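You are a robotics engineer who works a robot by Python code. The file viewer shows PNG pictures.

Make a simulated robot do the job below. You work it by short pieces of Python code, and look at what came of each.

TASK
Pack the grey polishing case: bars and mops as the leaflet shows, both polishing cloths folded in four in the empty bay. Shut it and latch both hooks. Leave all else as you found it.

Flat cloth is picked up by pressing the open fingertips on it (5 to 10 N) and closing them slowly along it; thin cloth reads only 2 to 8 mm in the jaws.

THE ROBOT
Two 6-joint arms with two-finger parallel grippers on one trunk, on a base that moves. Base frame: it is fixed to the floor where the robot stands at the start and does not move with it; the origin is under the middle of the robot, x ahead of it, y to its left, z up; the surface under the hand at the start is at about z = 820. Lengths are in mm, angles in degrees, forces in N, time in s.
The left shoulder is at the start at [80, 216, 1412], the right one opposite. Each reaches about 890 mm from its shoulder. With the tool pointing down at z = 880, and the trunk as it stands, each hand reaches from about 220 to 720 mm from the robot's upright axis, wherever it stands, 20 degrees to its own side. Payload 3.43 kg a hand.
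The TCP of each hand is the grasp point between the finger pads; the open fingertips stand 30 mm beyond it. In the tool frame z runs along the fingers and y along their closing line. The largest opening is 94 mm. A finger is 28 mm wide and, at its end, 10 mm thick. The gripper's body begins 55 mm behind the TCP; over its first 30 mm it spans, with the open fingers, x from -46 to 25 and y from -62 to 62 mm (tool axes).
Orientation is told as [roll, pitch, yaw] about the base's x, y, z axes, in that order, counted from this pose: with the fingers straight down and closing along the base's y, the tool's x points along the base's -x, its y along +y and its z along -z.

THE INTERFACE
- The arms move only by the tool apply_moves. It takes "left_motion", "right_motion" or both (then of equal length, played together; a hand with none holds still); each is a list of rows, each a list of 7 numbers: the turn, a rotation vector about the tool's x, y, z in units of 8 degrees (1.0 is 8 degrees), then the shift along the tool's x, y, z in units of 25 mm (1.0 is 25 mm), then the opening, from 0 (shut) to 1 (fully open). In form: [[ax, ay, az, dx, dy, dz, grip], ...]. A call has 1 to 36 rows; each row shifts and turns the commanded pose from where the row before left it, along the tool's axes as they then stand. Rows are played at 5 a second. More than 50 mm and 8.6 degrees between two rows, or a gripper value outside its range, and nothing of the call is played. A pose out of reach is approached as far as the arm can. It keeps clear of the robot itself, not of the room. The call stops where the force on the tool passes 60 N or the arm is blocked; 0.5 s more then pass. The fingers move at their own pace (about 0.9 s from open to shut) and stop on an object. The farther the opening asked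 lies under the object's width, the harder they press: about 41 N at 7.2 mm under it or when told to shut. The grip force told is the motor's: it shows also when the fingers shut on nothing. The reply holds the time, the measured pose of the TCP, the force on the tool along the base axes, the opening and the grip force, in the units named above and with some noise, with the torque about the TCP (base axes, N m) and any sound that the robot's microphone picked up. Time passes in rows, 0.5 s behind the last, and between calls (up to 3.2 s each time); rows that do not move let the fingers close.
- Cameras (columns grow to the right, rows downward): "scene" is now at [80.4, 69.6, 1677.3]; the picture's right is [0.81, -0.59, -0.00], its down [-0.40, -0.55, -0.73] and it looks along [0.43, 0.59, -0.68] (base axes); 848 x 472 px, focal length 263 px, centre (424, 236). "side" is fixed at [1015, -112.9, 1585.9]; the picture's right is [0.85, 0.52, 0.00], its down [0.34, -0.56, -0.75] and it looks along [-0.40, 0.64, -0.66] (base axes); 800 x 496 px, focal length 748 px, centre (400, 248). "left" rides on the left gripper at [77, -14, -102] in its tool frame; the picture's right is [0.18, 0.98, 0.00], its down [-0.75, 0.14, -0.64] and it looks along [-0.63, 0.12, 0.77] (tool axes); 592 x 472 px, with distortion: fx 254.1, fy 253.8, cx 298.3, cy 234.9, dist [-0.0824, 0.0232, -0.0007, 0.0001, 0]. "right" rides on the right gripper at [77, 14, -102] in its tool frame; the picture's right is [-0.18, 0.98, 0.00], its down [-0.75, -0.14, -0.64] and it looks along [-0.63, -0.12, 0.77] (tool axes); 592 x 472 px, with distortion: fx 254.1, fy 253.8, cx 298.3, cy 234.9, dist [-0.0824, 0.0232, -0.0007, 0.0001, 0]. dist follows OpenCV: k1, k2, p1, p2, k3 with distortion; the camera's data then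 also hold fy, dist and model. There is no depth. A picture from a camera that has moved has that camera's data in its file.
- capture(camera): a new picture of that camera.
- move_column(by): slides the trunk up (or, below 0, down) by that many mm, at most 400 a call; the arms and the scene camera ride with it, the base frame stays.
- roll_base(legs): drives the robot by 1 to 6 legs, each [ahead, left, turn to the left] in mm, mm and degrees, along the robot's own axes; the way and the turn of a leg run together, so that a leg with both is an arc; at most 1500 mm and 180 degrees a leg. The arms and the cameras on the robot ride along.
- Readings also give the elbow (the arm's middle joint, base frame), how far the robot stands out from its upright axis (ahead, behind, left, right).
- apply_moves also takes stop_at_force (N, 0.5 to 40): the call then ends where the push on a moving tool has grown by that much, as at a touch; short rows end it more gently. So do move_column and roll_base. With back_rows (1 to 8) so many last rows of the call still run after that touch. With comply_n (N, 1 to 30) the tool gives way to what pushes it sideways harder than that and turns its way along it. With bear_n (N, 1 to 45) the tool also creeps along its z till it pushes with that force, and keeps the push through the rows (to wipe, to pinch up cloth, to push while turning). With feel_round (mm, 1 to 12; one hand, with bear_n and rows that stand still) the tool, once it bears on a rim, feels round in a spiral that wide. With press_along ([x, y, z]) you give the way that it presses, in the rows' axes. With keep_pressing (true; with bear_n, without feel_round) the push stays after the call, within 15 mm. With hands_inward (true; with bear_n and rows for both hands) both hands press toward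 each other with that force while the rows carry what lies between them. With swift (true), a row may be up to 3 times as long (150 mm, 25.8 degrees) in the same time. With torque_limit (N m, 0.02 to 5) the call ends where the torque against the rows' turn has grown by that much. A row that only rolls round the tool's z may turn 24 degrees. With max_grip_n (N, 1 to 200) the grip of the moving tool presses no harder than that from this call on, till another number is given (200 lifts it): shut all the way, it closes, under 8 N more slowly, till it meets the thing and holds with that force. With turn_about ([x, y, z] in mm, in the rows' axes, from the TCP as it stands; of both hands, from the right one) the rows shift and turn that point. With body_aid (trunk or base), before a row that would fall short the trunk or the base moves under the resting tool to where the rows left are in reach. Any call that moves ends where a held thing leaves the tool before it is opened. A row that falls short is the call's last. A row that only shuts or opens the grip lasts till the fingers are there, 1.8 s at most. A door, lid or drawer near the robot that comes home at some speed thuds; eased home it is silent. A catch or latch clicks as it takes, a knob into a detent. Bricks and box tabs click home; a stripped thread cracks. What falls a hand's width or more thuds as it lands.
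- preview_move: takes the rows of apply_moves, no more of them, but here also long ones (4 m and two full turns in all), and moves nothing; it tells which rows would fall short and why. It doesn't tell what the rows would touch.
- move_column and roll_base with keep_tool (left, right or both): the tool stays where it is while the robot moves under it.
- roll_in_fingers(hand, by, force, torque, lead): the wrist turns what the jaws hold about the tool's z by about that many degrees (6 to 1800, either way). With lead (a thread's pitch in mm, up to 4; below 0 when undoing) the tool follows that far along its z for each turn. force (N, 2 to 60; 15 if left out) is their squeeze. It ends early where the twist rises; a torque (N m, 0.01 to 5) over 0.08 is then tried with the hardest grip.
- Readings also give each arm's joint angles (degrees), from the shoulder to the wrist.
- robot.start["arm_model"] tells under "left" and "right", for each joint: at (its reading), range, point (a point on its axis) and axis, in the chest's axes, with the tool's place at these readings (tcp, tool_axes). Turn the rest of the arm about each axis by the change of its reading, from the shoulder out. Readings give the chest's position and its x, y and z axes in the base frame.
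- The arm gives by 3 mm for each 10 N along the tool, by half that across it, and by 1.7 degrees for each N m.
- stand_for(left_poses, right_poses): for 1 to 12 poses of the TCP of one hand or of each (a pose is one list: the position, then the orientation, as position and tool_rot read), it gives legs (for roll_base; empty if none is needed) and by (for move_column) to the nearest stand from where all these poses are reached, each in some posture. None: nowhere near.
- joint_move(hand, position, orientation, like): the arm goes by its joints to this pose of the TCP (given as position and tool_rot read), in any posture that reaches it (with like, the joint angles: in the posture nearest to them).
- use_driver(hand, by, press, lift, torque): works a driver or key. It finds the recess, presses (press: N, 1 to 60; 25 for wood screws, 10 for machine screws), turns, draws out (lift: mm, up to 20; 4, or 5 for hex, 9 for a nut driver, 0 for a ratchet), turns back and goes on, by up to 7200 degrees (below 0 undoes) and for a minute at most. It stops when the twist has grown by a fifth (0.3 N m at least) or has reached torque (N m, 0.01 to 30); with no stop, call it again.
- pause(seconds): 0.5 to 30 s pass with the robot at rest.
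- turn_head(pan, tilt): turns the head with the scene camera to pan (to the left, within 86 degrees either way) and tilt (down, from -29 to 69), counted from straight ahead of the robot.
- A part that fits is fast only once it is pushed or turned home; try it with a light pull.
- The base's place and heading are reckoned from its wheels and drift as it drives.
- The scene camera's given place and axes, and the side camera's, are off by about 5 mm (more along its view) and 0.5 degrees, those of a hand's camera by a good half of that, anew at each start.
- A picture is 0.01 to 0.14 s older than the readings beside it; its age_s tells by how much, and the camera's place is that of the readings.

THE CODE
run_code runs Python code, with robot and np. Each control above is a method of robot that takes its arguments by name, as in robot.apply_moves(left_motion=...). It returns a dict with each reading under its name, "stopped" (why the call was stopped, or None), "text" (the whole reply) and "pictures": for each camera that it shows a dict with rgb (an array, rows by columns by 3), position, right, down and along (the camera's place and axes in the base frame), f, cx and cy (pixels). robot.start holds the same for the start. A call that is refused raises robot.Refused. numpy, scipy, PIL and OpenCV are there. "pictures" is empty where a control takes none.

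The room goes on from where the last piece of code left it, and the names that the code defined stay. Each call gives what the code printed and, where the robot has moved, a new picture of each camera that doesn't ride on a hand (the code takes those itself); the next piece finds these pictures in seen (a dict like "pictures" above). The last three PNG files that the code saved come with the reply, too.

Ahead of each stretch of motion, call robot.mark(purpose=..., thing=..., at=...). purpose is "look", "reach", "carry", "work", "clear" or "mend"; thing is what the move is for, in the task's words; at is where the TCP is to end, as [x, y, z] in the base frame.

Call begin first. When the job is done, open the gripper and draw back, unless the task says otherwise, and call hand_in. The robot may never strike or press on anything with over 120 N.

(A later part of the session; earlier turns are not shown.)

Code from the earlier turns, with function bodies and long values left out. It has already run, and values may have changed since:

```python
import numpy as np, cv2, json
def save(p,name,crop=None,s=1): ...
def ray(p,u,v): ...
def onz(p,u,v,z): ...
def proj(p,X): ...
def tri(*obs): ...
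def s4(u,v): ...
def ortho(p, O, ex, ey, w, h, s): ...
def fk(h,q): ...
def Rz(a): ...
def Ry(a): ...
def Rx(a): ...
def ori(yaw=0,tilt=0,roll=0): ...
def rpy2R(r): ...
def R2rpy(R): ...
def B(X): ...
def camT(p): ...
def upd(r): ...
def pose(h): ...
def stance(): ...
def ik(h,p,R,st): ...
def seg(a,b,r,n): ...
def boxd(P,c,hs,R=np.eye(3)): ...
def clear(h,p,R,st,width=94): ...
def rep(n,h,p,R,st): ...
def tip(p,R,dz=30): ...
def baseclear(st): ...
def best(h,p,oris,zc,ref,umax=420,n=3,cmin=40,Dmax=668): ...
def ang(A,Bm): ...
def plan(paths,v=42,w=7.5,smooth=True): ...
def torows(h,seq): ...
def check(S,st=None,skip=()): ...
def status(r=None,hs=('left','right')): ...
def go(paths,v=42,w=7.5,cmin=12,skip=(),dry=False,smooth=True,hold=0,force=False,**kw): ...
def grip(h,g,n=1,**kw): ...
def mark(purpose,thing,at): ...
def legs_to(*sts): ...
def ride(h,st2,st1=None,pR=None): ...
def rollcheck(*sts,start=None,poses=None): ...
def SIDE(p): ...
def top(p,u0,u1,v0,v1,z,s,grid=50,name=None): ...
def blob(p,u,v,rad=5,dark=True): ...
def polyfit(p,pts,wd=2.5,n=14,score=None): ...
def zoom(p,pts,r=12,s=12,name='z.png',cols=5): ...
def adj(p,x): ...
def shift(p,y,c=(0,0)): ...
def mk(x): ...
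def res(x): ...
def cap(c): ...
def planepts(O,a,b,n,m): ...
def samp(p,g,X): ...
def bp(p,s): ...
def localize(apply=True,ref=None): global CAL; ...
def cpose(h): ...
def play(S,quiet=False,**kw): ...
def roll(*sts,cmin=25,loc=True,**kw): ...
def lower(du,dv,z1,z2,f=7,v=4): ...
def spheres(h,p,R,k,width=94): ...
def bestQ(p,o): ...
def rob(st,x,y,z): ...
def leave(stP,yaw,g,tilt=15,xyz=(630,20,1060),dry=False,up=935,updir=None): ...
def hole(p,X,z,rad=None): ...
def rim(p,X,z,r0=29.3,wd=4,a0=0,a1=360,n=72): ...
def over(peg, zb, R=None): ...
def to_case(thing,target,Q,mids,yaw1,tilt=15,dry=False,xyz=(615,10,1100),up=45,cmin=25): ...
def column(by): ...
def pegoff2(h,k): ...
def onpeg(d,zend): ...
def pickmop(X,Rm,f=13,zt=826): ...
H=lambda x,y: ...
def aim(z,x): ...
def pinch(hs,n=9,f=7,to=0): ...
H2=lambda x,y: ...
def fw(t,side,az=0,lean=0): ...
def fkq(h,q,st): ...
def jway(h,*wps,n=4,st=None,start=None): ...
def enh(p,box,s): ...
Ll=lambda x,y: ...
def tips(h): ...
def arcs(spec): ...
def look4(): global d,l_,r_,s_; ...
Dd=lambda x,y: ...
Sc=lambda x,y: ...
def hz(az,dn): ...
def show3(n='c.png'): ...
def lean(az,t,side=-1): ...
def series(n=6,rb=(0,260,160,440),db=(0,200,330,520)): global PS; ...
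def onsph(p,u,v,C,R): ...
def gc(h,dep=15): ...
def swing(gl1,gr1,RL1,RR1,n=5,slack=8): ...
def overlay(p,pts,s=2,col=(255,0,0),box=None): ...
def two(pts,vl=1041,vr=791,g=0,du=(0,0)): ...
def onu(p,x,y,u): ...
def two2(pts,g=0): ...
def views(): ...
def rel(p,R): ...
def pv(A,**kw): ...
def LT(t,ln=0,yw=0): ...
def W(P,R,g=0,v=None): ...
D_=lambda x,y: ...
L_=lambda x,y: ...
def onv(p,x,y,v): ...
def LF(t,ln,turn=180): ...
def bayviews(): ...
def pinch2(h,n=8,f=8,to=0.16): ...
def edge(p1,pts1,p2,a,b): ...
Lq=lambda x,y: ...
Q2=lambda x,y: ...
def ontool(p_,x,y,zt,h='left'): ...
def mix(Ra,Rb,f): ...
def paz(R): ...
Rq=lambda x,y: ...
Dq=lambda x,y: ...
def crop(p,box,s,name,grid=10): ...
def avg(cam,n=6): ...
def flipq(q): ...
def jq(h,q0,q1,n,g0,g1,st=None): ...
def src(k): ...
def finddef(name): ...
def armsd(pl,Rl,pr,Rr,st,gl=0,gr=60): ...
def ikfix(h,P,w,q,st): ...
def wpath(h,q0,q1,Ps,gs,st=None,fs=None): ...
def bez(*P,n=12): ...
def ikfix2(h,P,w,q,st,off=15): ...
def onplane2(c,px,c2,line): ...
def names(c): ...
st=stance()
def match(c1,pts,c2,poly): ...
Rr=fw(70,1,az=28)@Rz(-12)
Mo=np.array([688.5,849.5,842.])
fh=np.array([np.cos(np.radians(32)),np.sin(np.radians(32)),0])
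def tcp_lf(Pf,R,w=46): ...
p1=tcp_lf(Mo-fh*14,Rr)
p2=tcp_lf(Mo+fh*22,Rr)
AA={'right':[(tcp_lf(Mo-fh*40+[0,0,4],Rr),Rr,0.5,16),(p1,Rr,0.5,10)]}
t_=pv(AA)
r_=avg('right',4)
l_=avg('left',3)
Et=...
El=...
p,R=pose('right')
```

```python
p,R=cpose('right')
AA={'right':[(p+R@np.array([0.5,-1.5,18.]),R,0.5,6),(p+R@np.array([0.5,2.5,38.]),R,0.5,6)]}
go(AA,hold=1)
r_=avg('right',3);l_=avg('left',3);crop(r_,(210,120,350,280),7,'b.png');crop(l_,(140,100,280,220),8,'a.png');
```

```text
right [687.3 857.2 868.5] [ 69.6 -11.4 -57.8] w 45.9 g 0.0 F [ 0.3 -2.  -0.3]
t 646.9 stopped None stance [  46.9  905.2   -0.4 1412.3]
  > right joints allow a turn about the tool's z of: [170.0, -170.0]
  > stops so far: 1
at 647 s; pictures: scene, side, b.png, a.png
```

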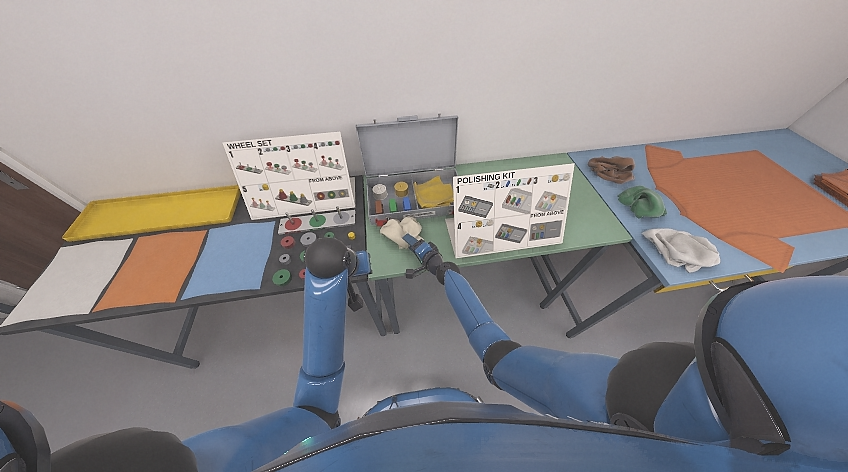

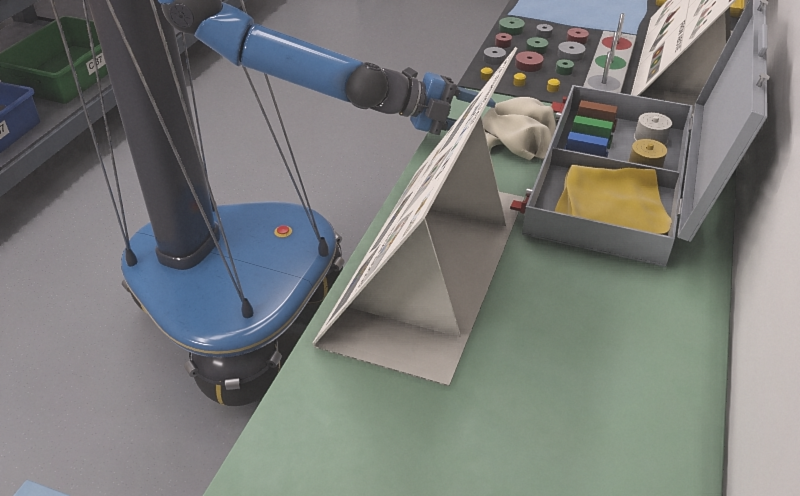

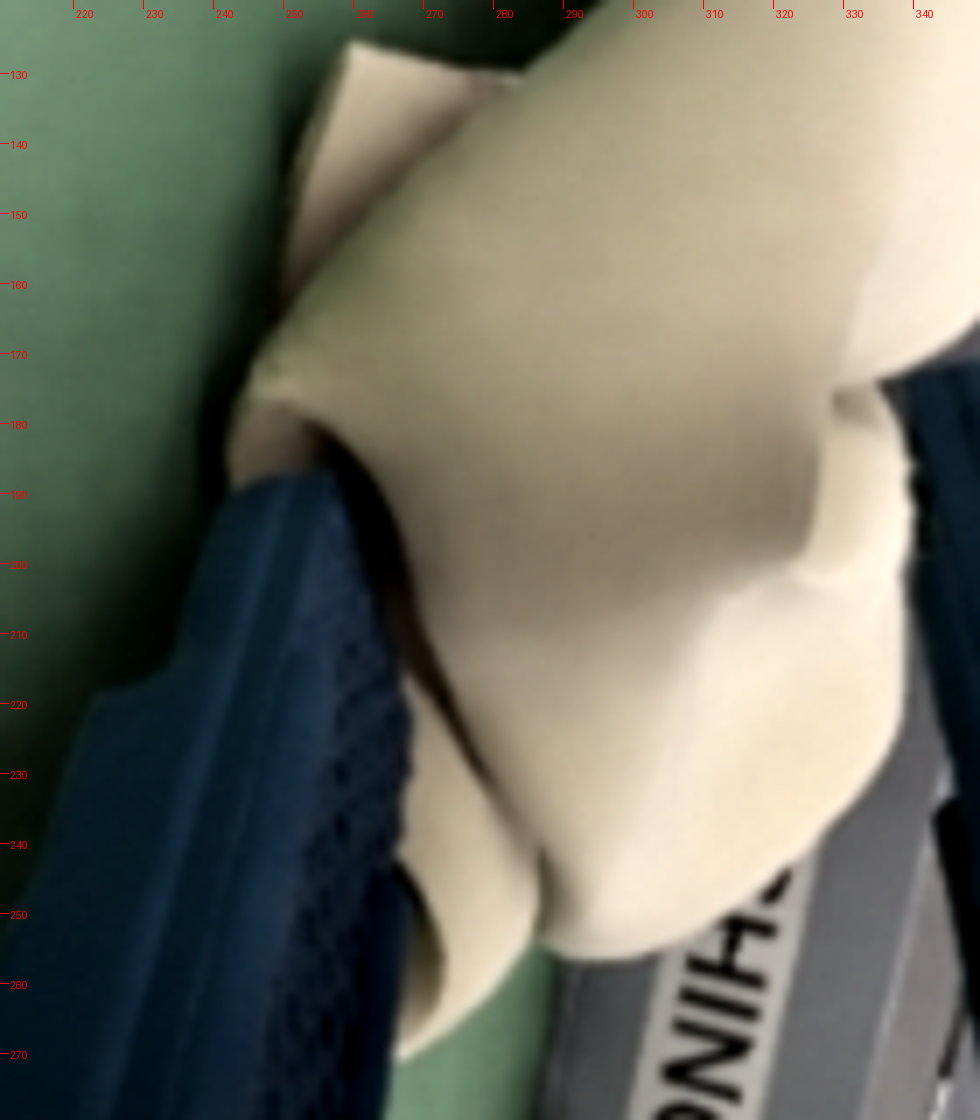

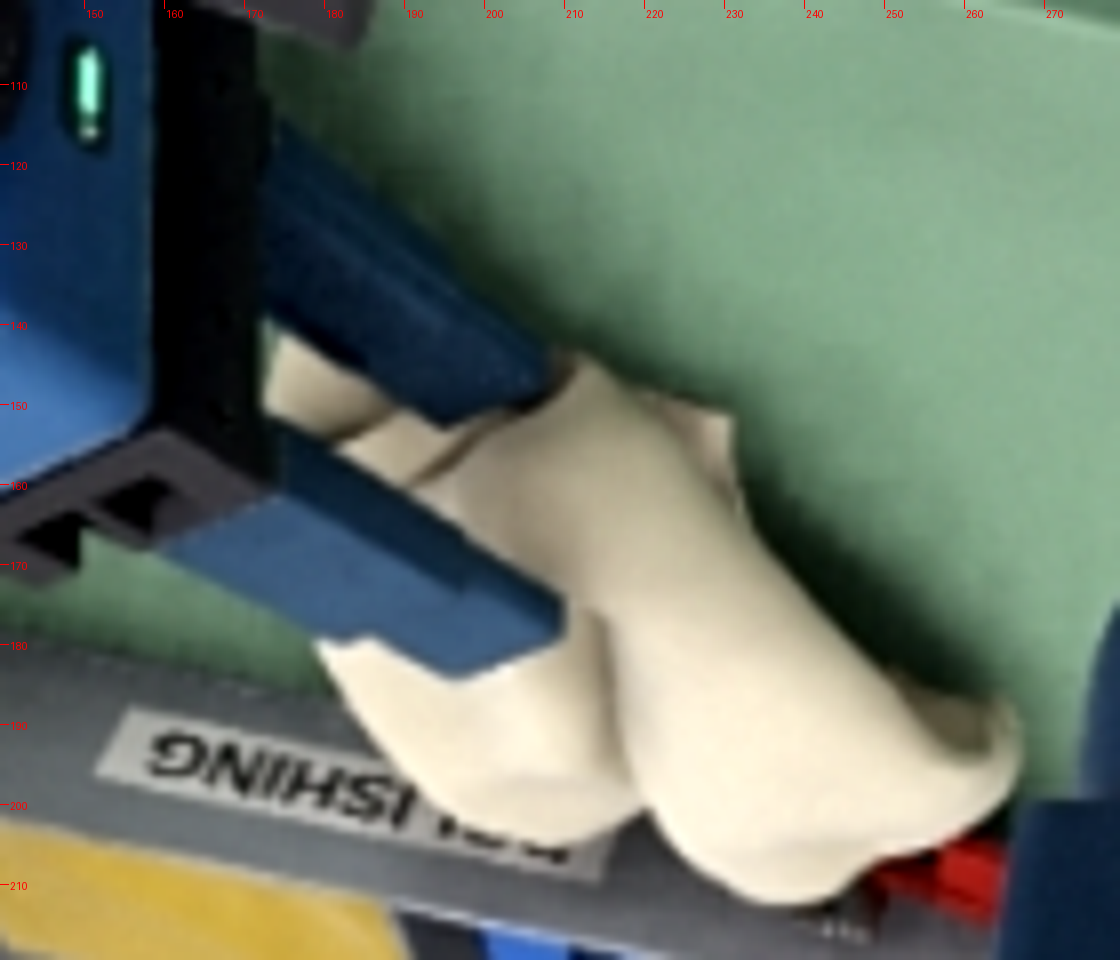

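```python
p,R=cpose('right');fh=np.array([np.cos(np.radians(30)),np.sin(np.radians(30)),0]);lf=np.array([-fh[1],fh[0],0])
a=p+lf*5+fh*7+[0,0,1];b=a+fh*3+[0,0,10];c=b+fh*17+[0,0,3]
AA={'right':[(a,R,0.5,4),(b,R,0.5,4),(c,R,0.5,6)]}
go(AA,hold=1,smooth=False)
r_=avg('right',3);l_=avg('left',3);crop(r_,(210,120,350,280),7,'b.png');crop(l_,(150,110,290,230),8,'a.png');
```

```text
right [708.  875.8 882. ] [ 69.6 -11.4 -57.8] w 45.9 g 0.1 F [ 1.  -2.5 -0.3]
t 648.9 stopped None stance [  46.8  905.3   -0.4 1412.3]
  > right joints allow a turn about the tool's z of: [170.0, -180.0]
  > stops so far: 1
at 649 s; pictures: scene, side, b.png, a.png
```

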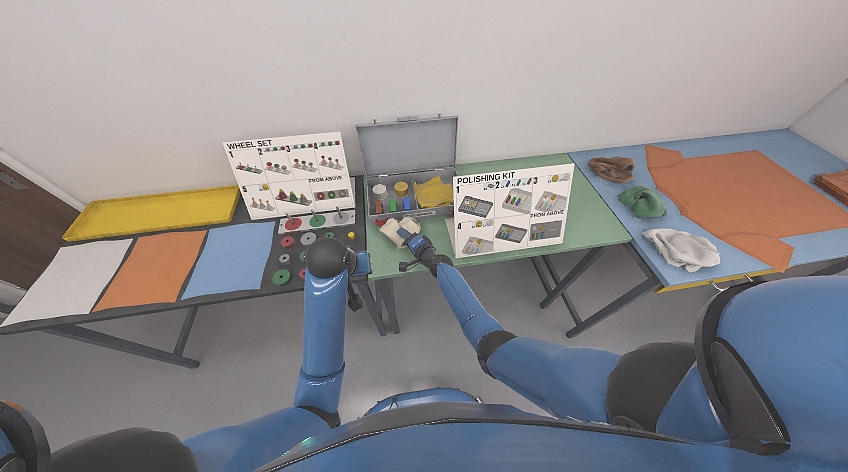

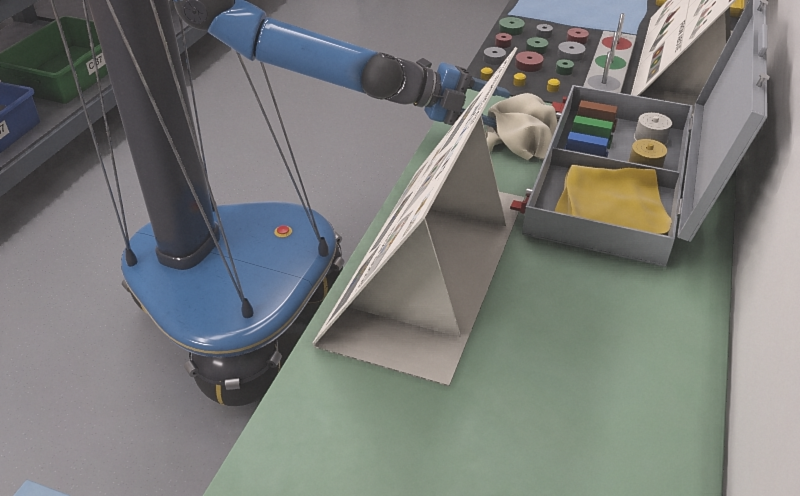

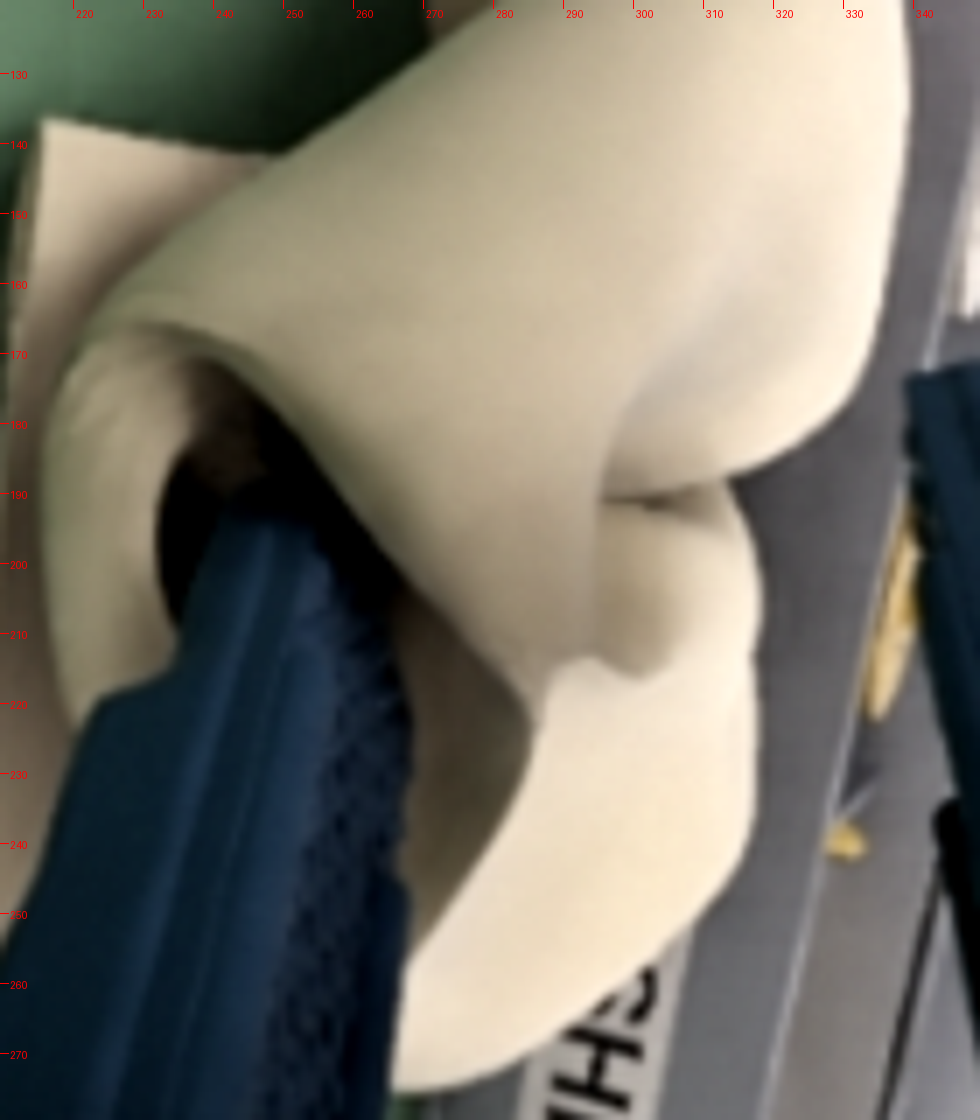

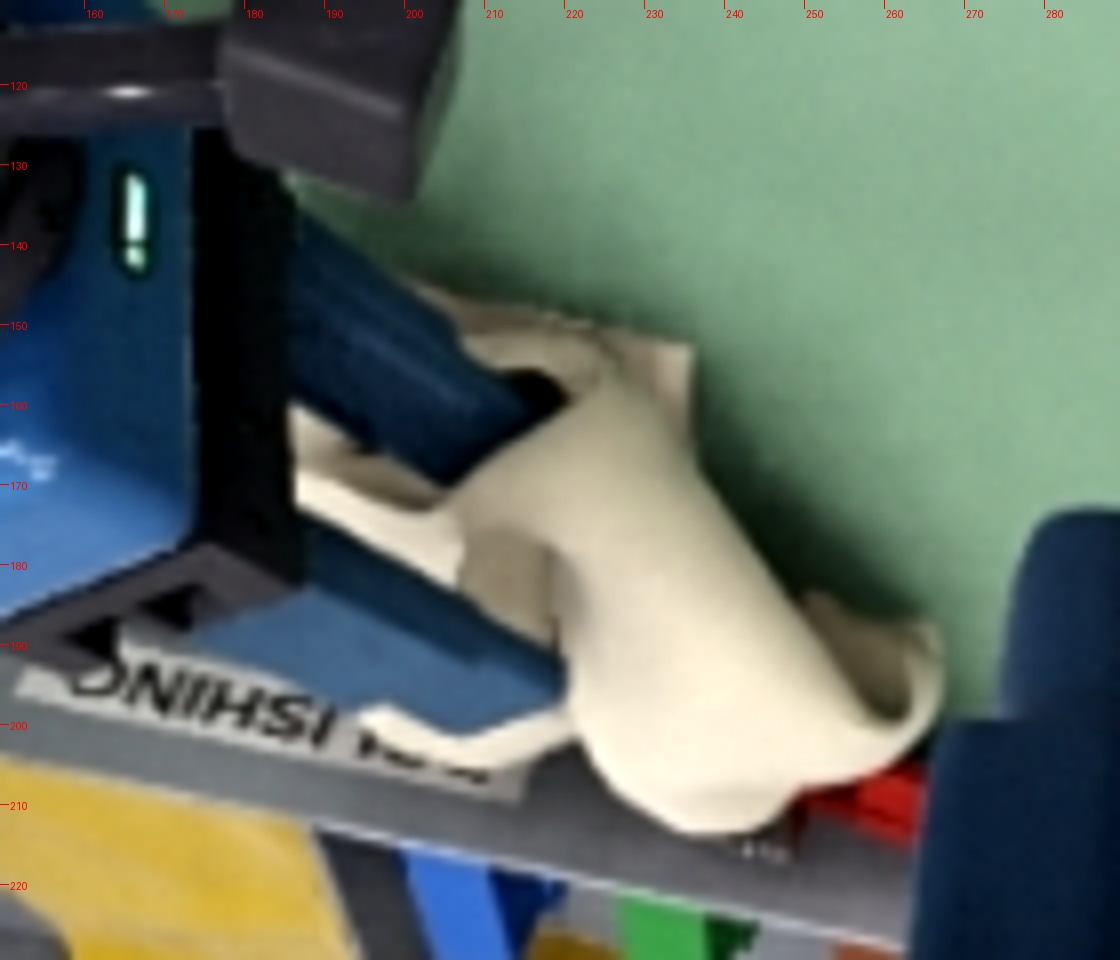

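```python
p,R=cpose('right')
go({'right':[(p+R@np.array([-2,1.5,19.]),R,0.5,6)]},hold=1)
r_=avg('right',3);l_=avg('left',3);crop(r_,(210,120,350,280),7,'b.png');crop(l_,(150,110,290,230),8,'a.png');
```

```text
right [725.9 882.2 877.9] [ 69.6 -11.4 -57.9] w 45.9 g 0.1 F [ 0.2 -2.7  0.8]
t 650.4 stopped None stance [  46.8  905.2   -0.4 1412.3]
  > right joints allow a turn about the tool's z of: [180.0, -160.0]
  > stops so far: 1
at 650 s; pictures: scene, side, b.png, a.png
```

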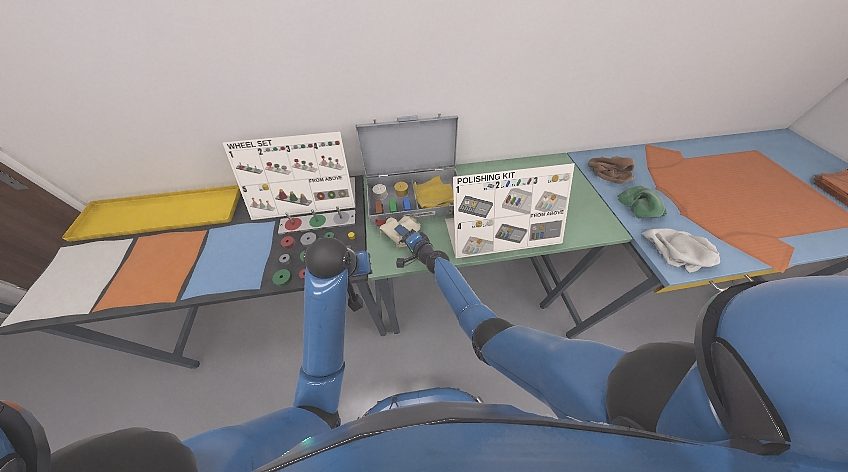

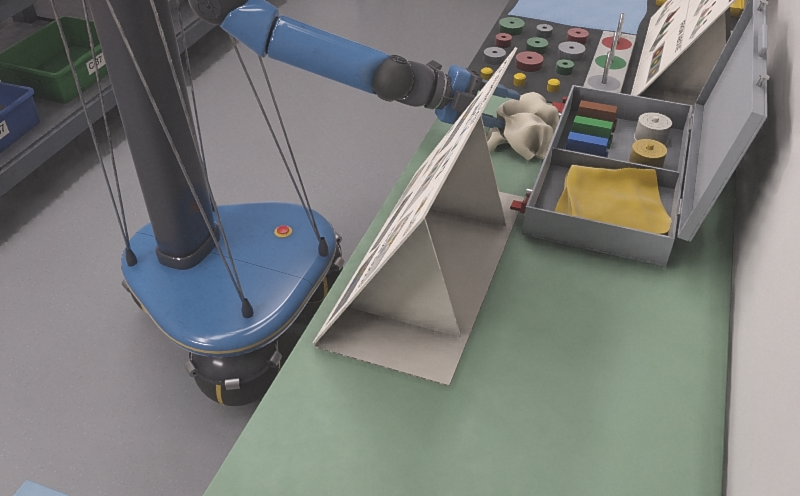

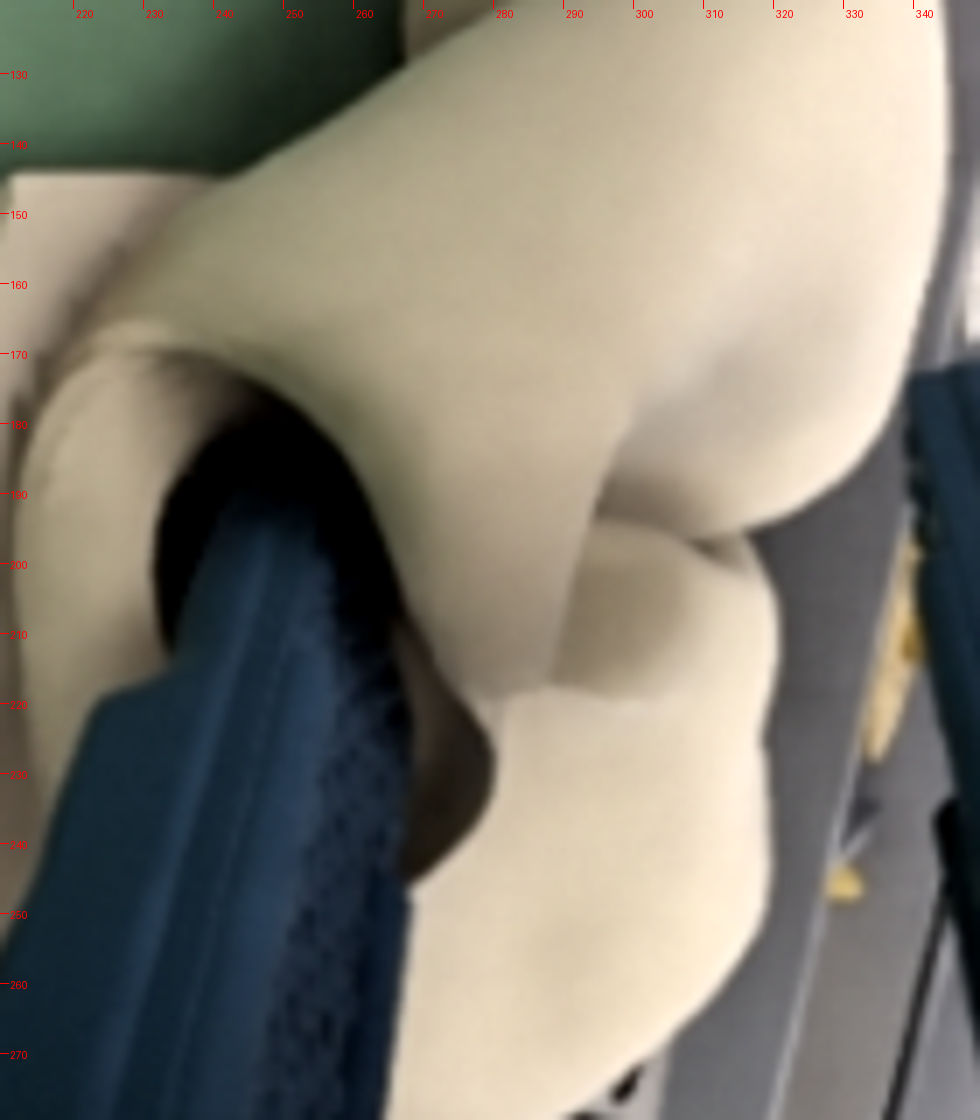

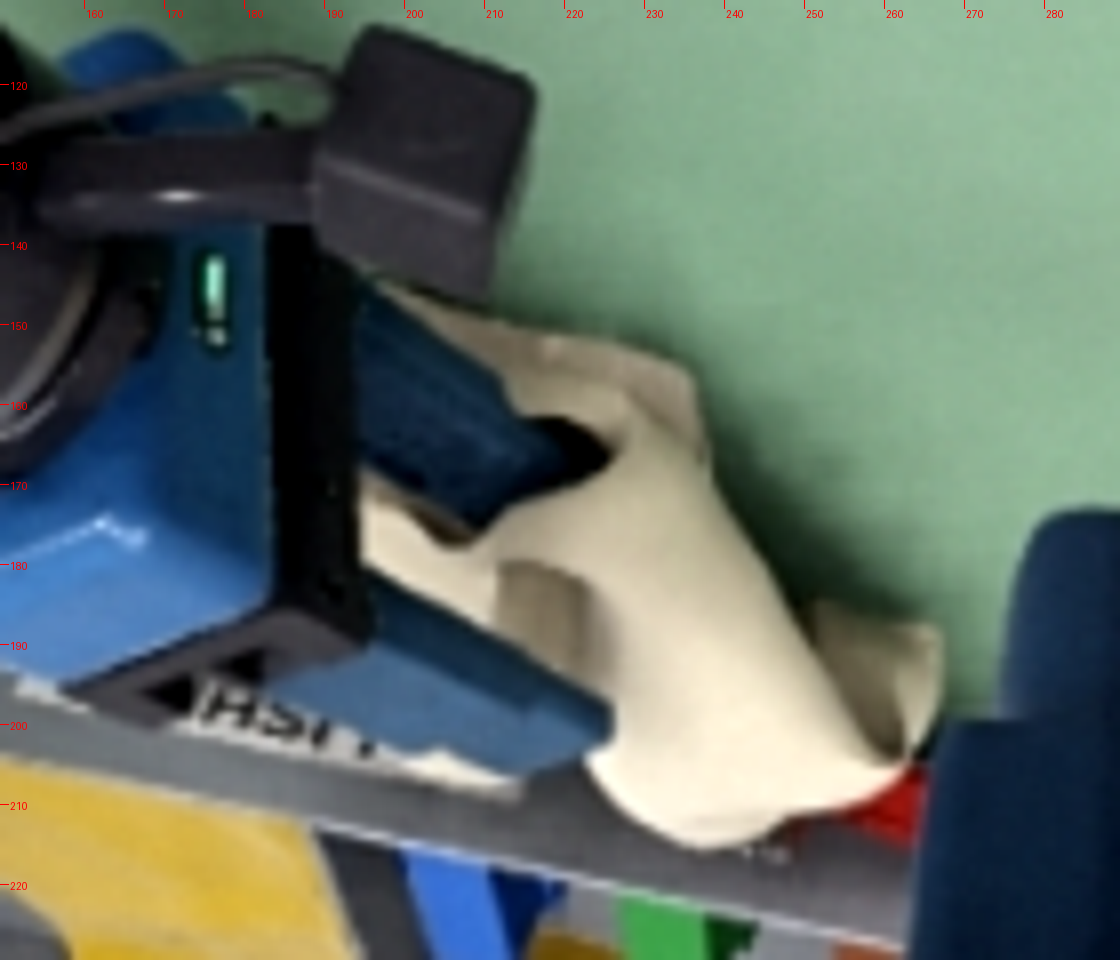

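```python
p,R=cpose('right')
go({'right':[(p+R@np.array([0,-1,-9.]),R,0.5,6),(p+R@np.array([0,-8,-13.]),R,0.5,5)]},hold=1)
r_=avg('right',3);l_=avg('left',3);crop(r_,(200,120,350,280),7,'b.png');crop(l_,(150,110,290,230),8,'a.png');
p,R=pose('right');print(p+R@np.array([14,-33,30]),p+R@np.array([-14,-33,30]),[ (p+R@np.array([x,-62,z])).round().tolist() for x in(-46,25) for z in(-55,-85)])
```

```text
right [713.4 874.  874.6] [ 69.6 -11.4 -57.8] w 45.9 g 0.0 F [ 3.1 -1.6  0.4]
t 651.9 stopped None stance [  46.7  905.2   -0.4 1412.3]
  > right joints allow a turn about the tool's z of: [180.0, -170.0]
  > stops so far: 1
[724.5 887.6 831.3] [739.2 864.4 836.8] [[680.0, 790.0, 846.0], [655.0, 777.0, 856.0], [643.0, 849.0, 831.0], [618.0, 836.0, 842.0]]
at 652 s; pictures: scene, side, b.png, a.png
```

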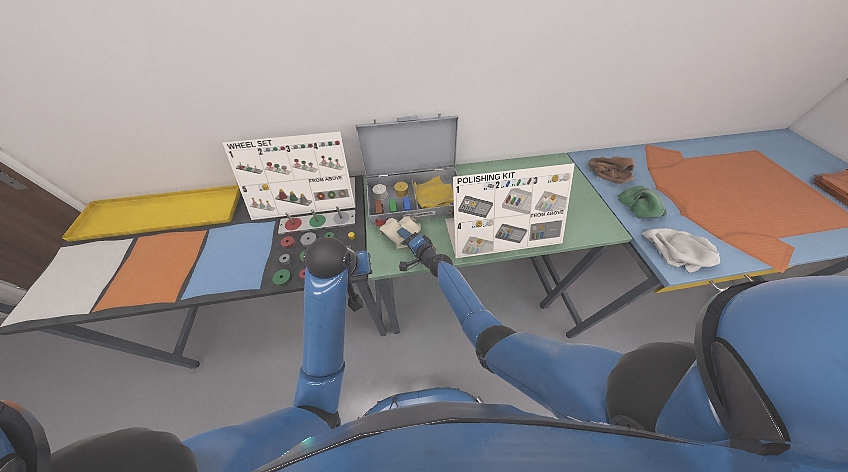

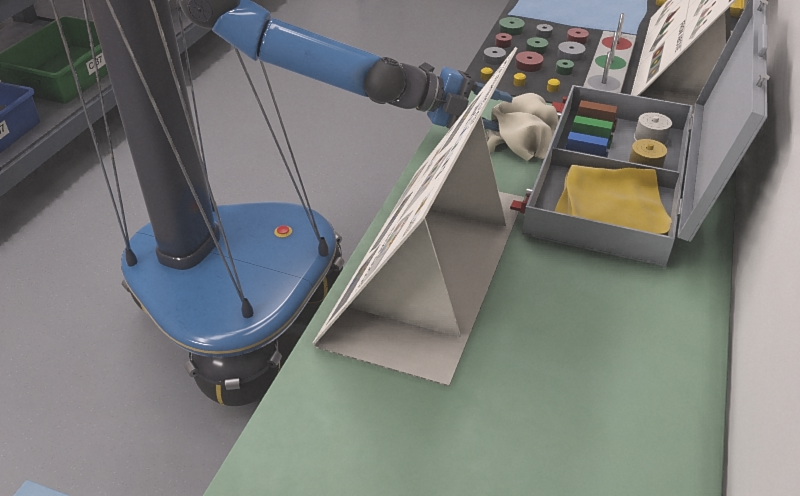

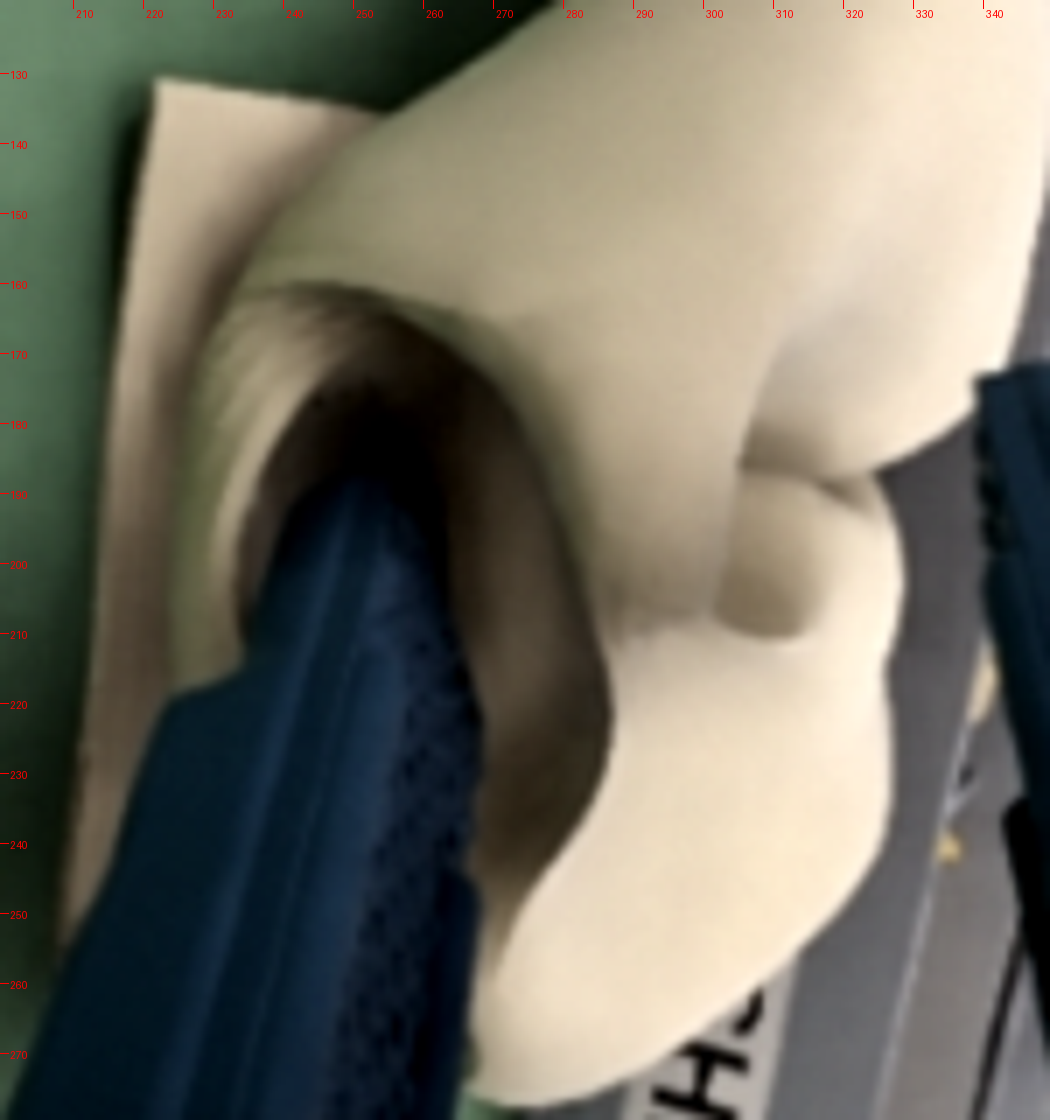

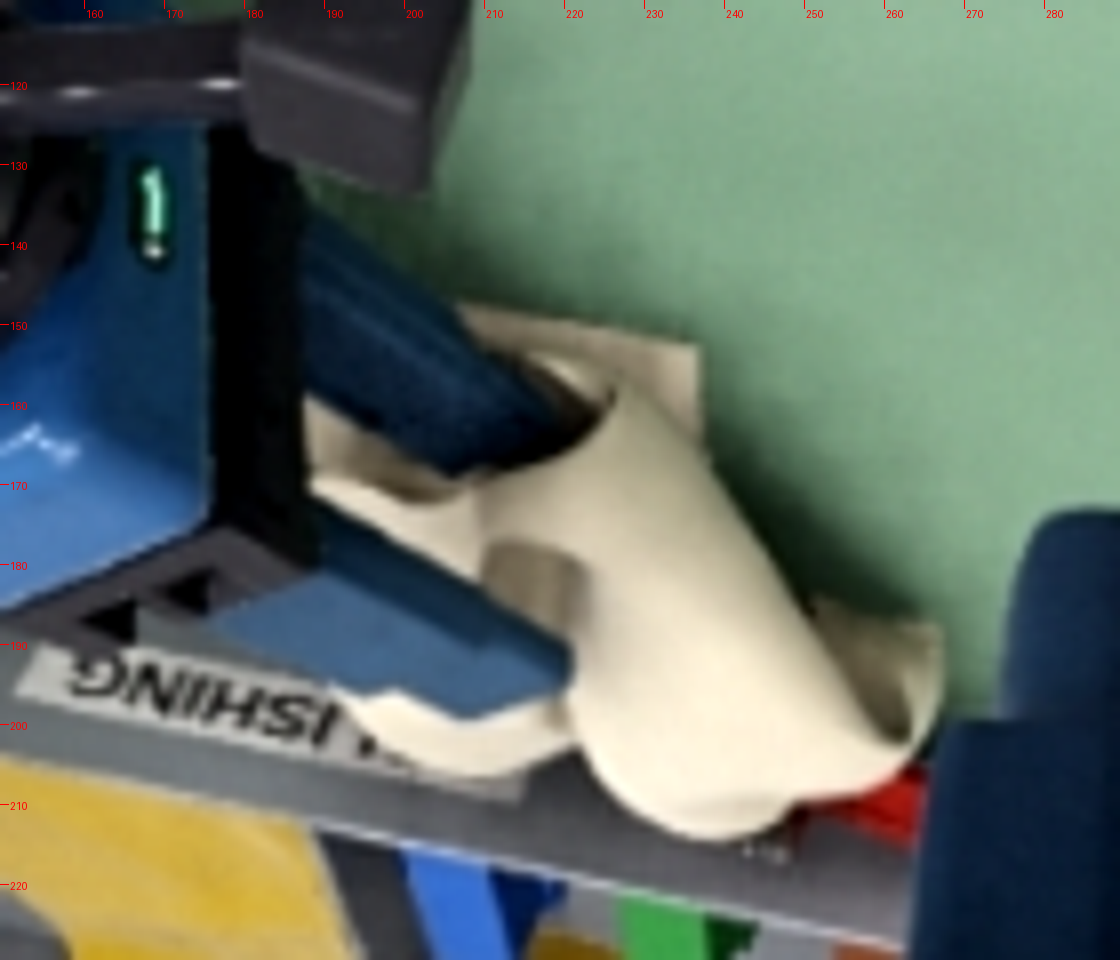

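```python
p,R=cpose('right');Pf=p+R@np.array([0,-28,30.]);print(Pf)
R1=fw(24,1,az=26);w1=52
AA={'right':[]}
for f in(0.25,0.5,0.75,1):
    Rm=mix(R,R1,f);w_=46+(w1+6-46)*min(1,f*2);AA['right'].append((tcp_lf(Pf+fh*6*f+[0,0,-7*f],Rm,w_),Rm,w_/94))
S_=go(AA,dry=True,w=6.5);t_=pv(AA,w=6.5);print(t_,min(armsd(*cpose('left'),w_[0],w_[1],st)[0] for w_ in S_['right']))
p1,R1=AA['right'][-1][:2];print(p1+R1@np.array([0,-39,30]),p1+R1@np.array([0,29,30]),ik('right',p1,R1,st)['q'])
assert 'every row' in t_
go(AA,w=6.5,hold=1)
r_=avg('right',3);l_=avg('left',3);d=avg('side',3);crop(r_,(200,90,400,280),5,'b.png');crop(l_,(150,110,290,230),8,'a.png');crop(d,(470,75,570,175),10,'c.png');
```

```text
[734.  876.7 837.6]
check {'right': {'rows': 10, 'clear': (63, 'leaflet', 0), 'D': 679, 'bad': []}}
every row is in reach 118.1548157768857
[735.1 877.7 828.5] [790.9 904.9 856.2] [-16.8  45.    0.   28.9   5.  -50.3  78.1]
right [754.6 889.4 873.2] [ 23.9  -0.3 -63.8] w 57.9 g 0.1 F [-0.3 -1.5  0. ]
t 654.5 stopped None stance [  46.7  905.3   -0.4 1412.3]
  > right joints allow a turn about the tool's z of: [90.0, -250.0]
  > stops so far: 1
at 655 s; pictures: scene, side, b.png, a.png, c.png
```

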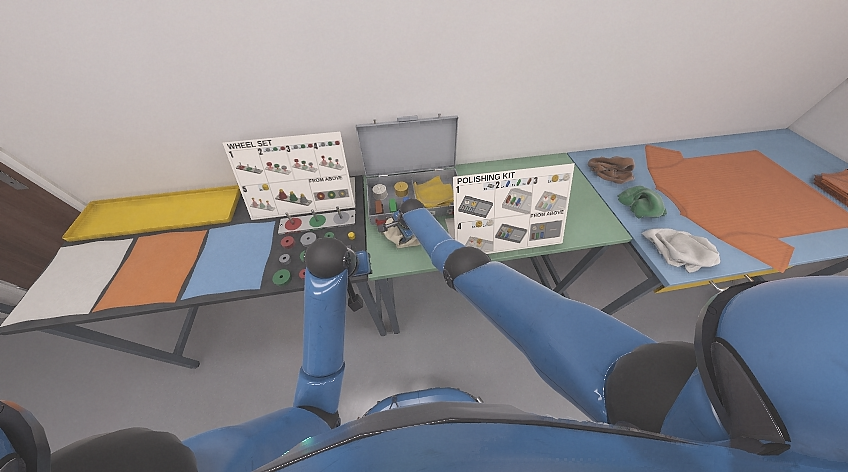

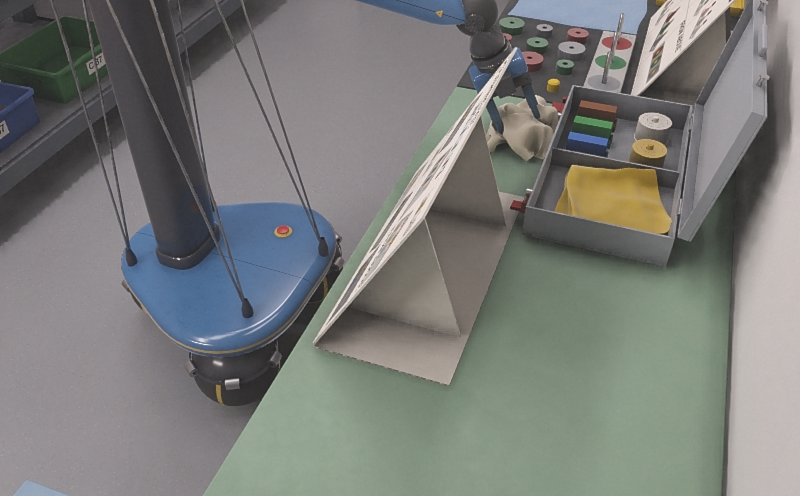

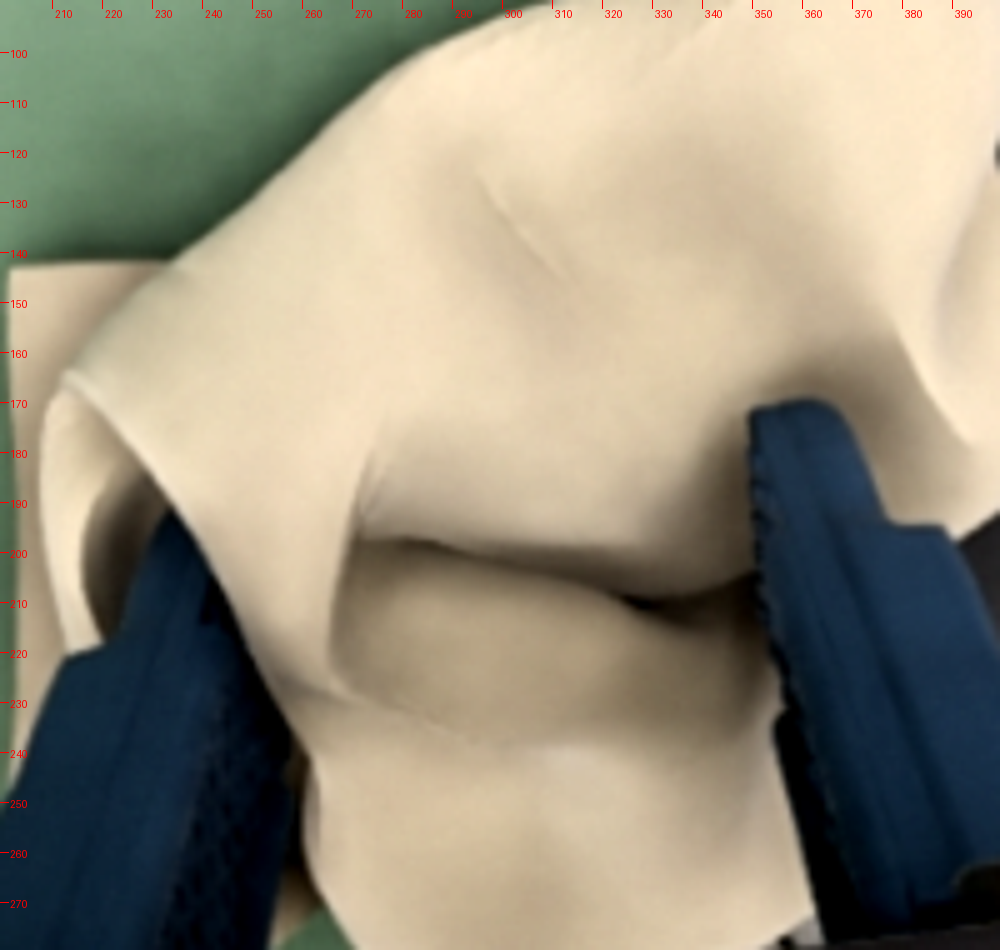

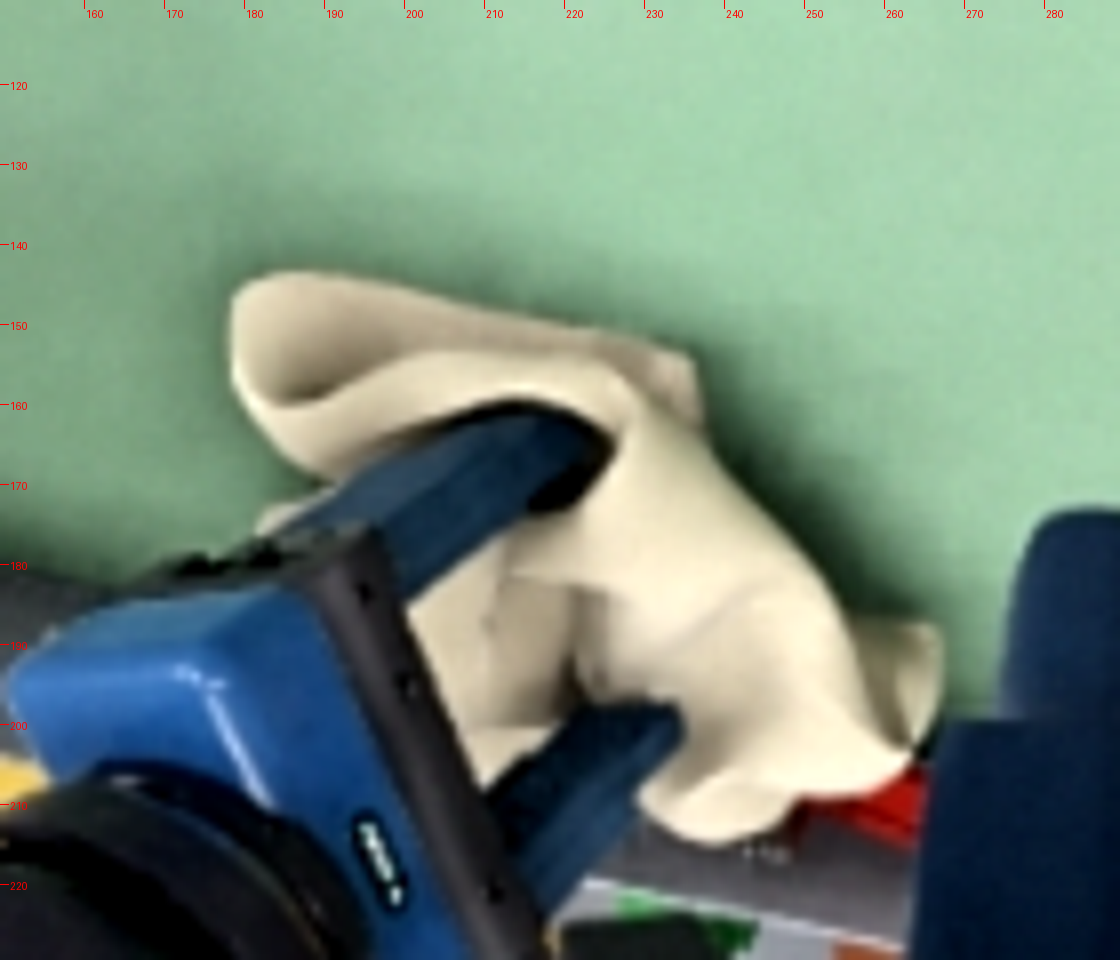

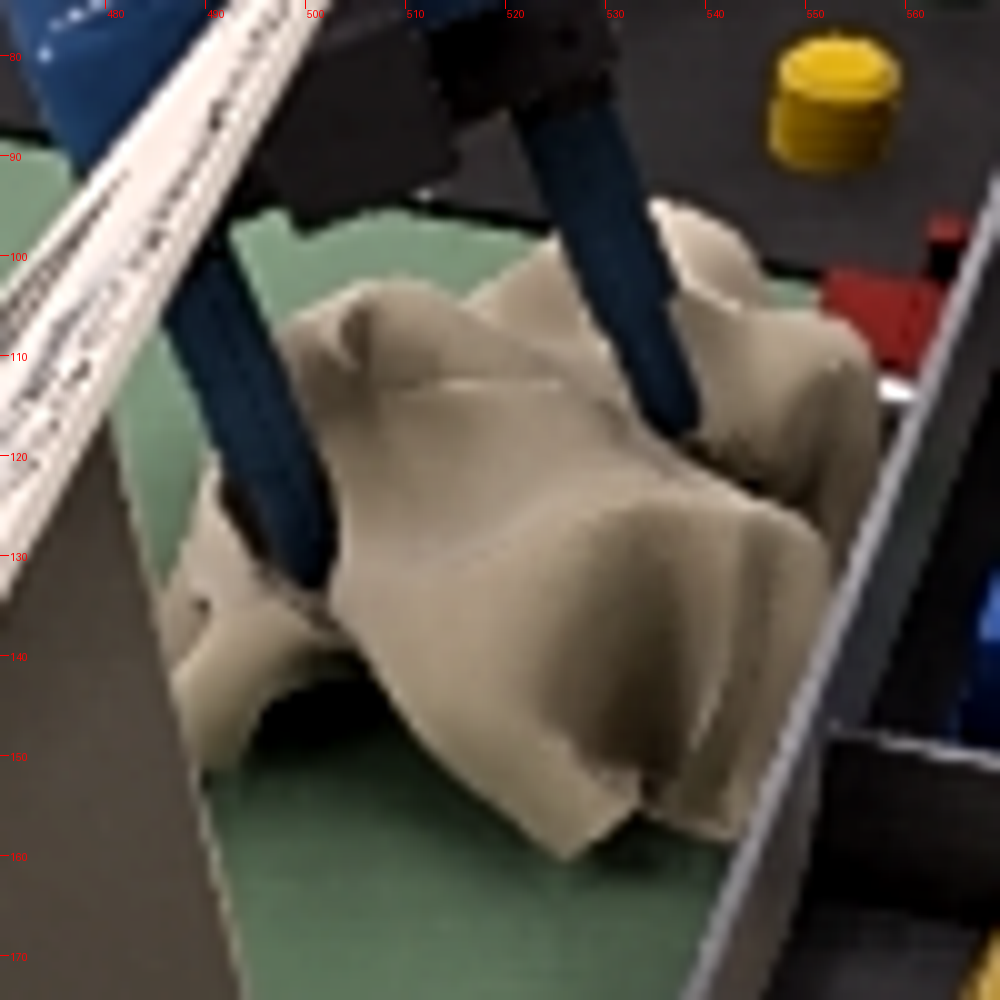

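```python
p,R=cpose('right');p2=p+R@np.array([-4,-9,-2.])
go({'right':[(p2,R,0.08,1.8)]},hold=3,max_grip_n=200)
r_=cap('right');crop(r_,(200,90,400,280),5,'b.png');
```

```text
right [748.4 881.6 871.1] [ 24.2   0.1 -63.8] w 6.6 g 7.7 F [-0.   0.6 -0.4]
t 657.3 stopped stopped in row 9 (right hand): the held thing left the tool; the commanded pose is now the measured one stance [  46.8  905.3   -0.4 1412.3]
  > right joints allow a turn about the tool's z of: [90.0, -250.0]
  > stops so far: 1
  > stopped in row 9 (right hand): the held thing left the tool; the commanded pose is now the measured one
at 657 s; pictures: scene, side, b.png
```

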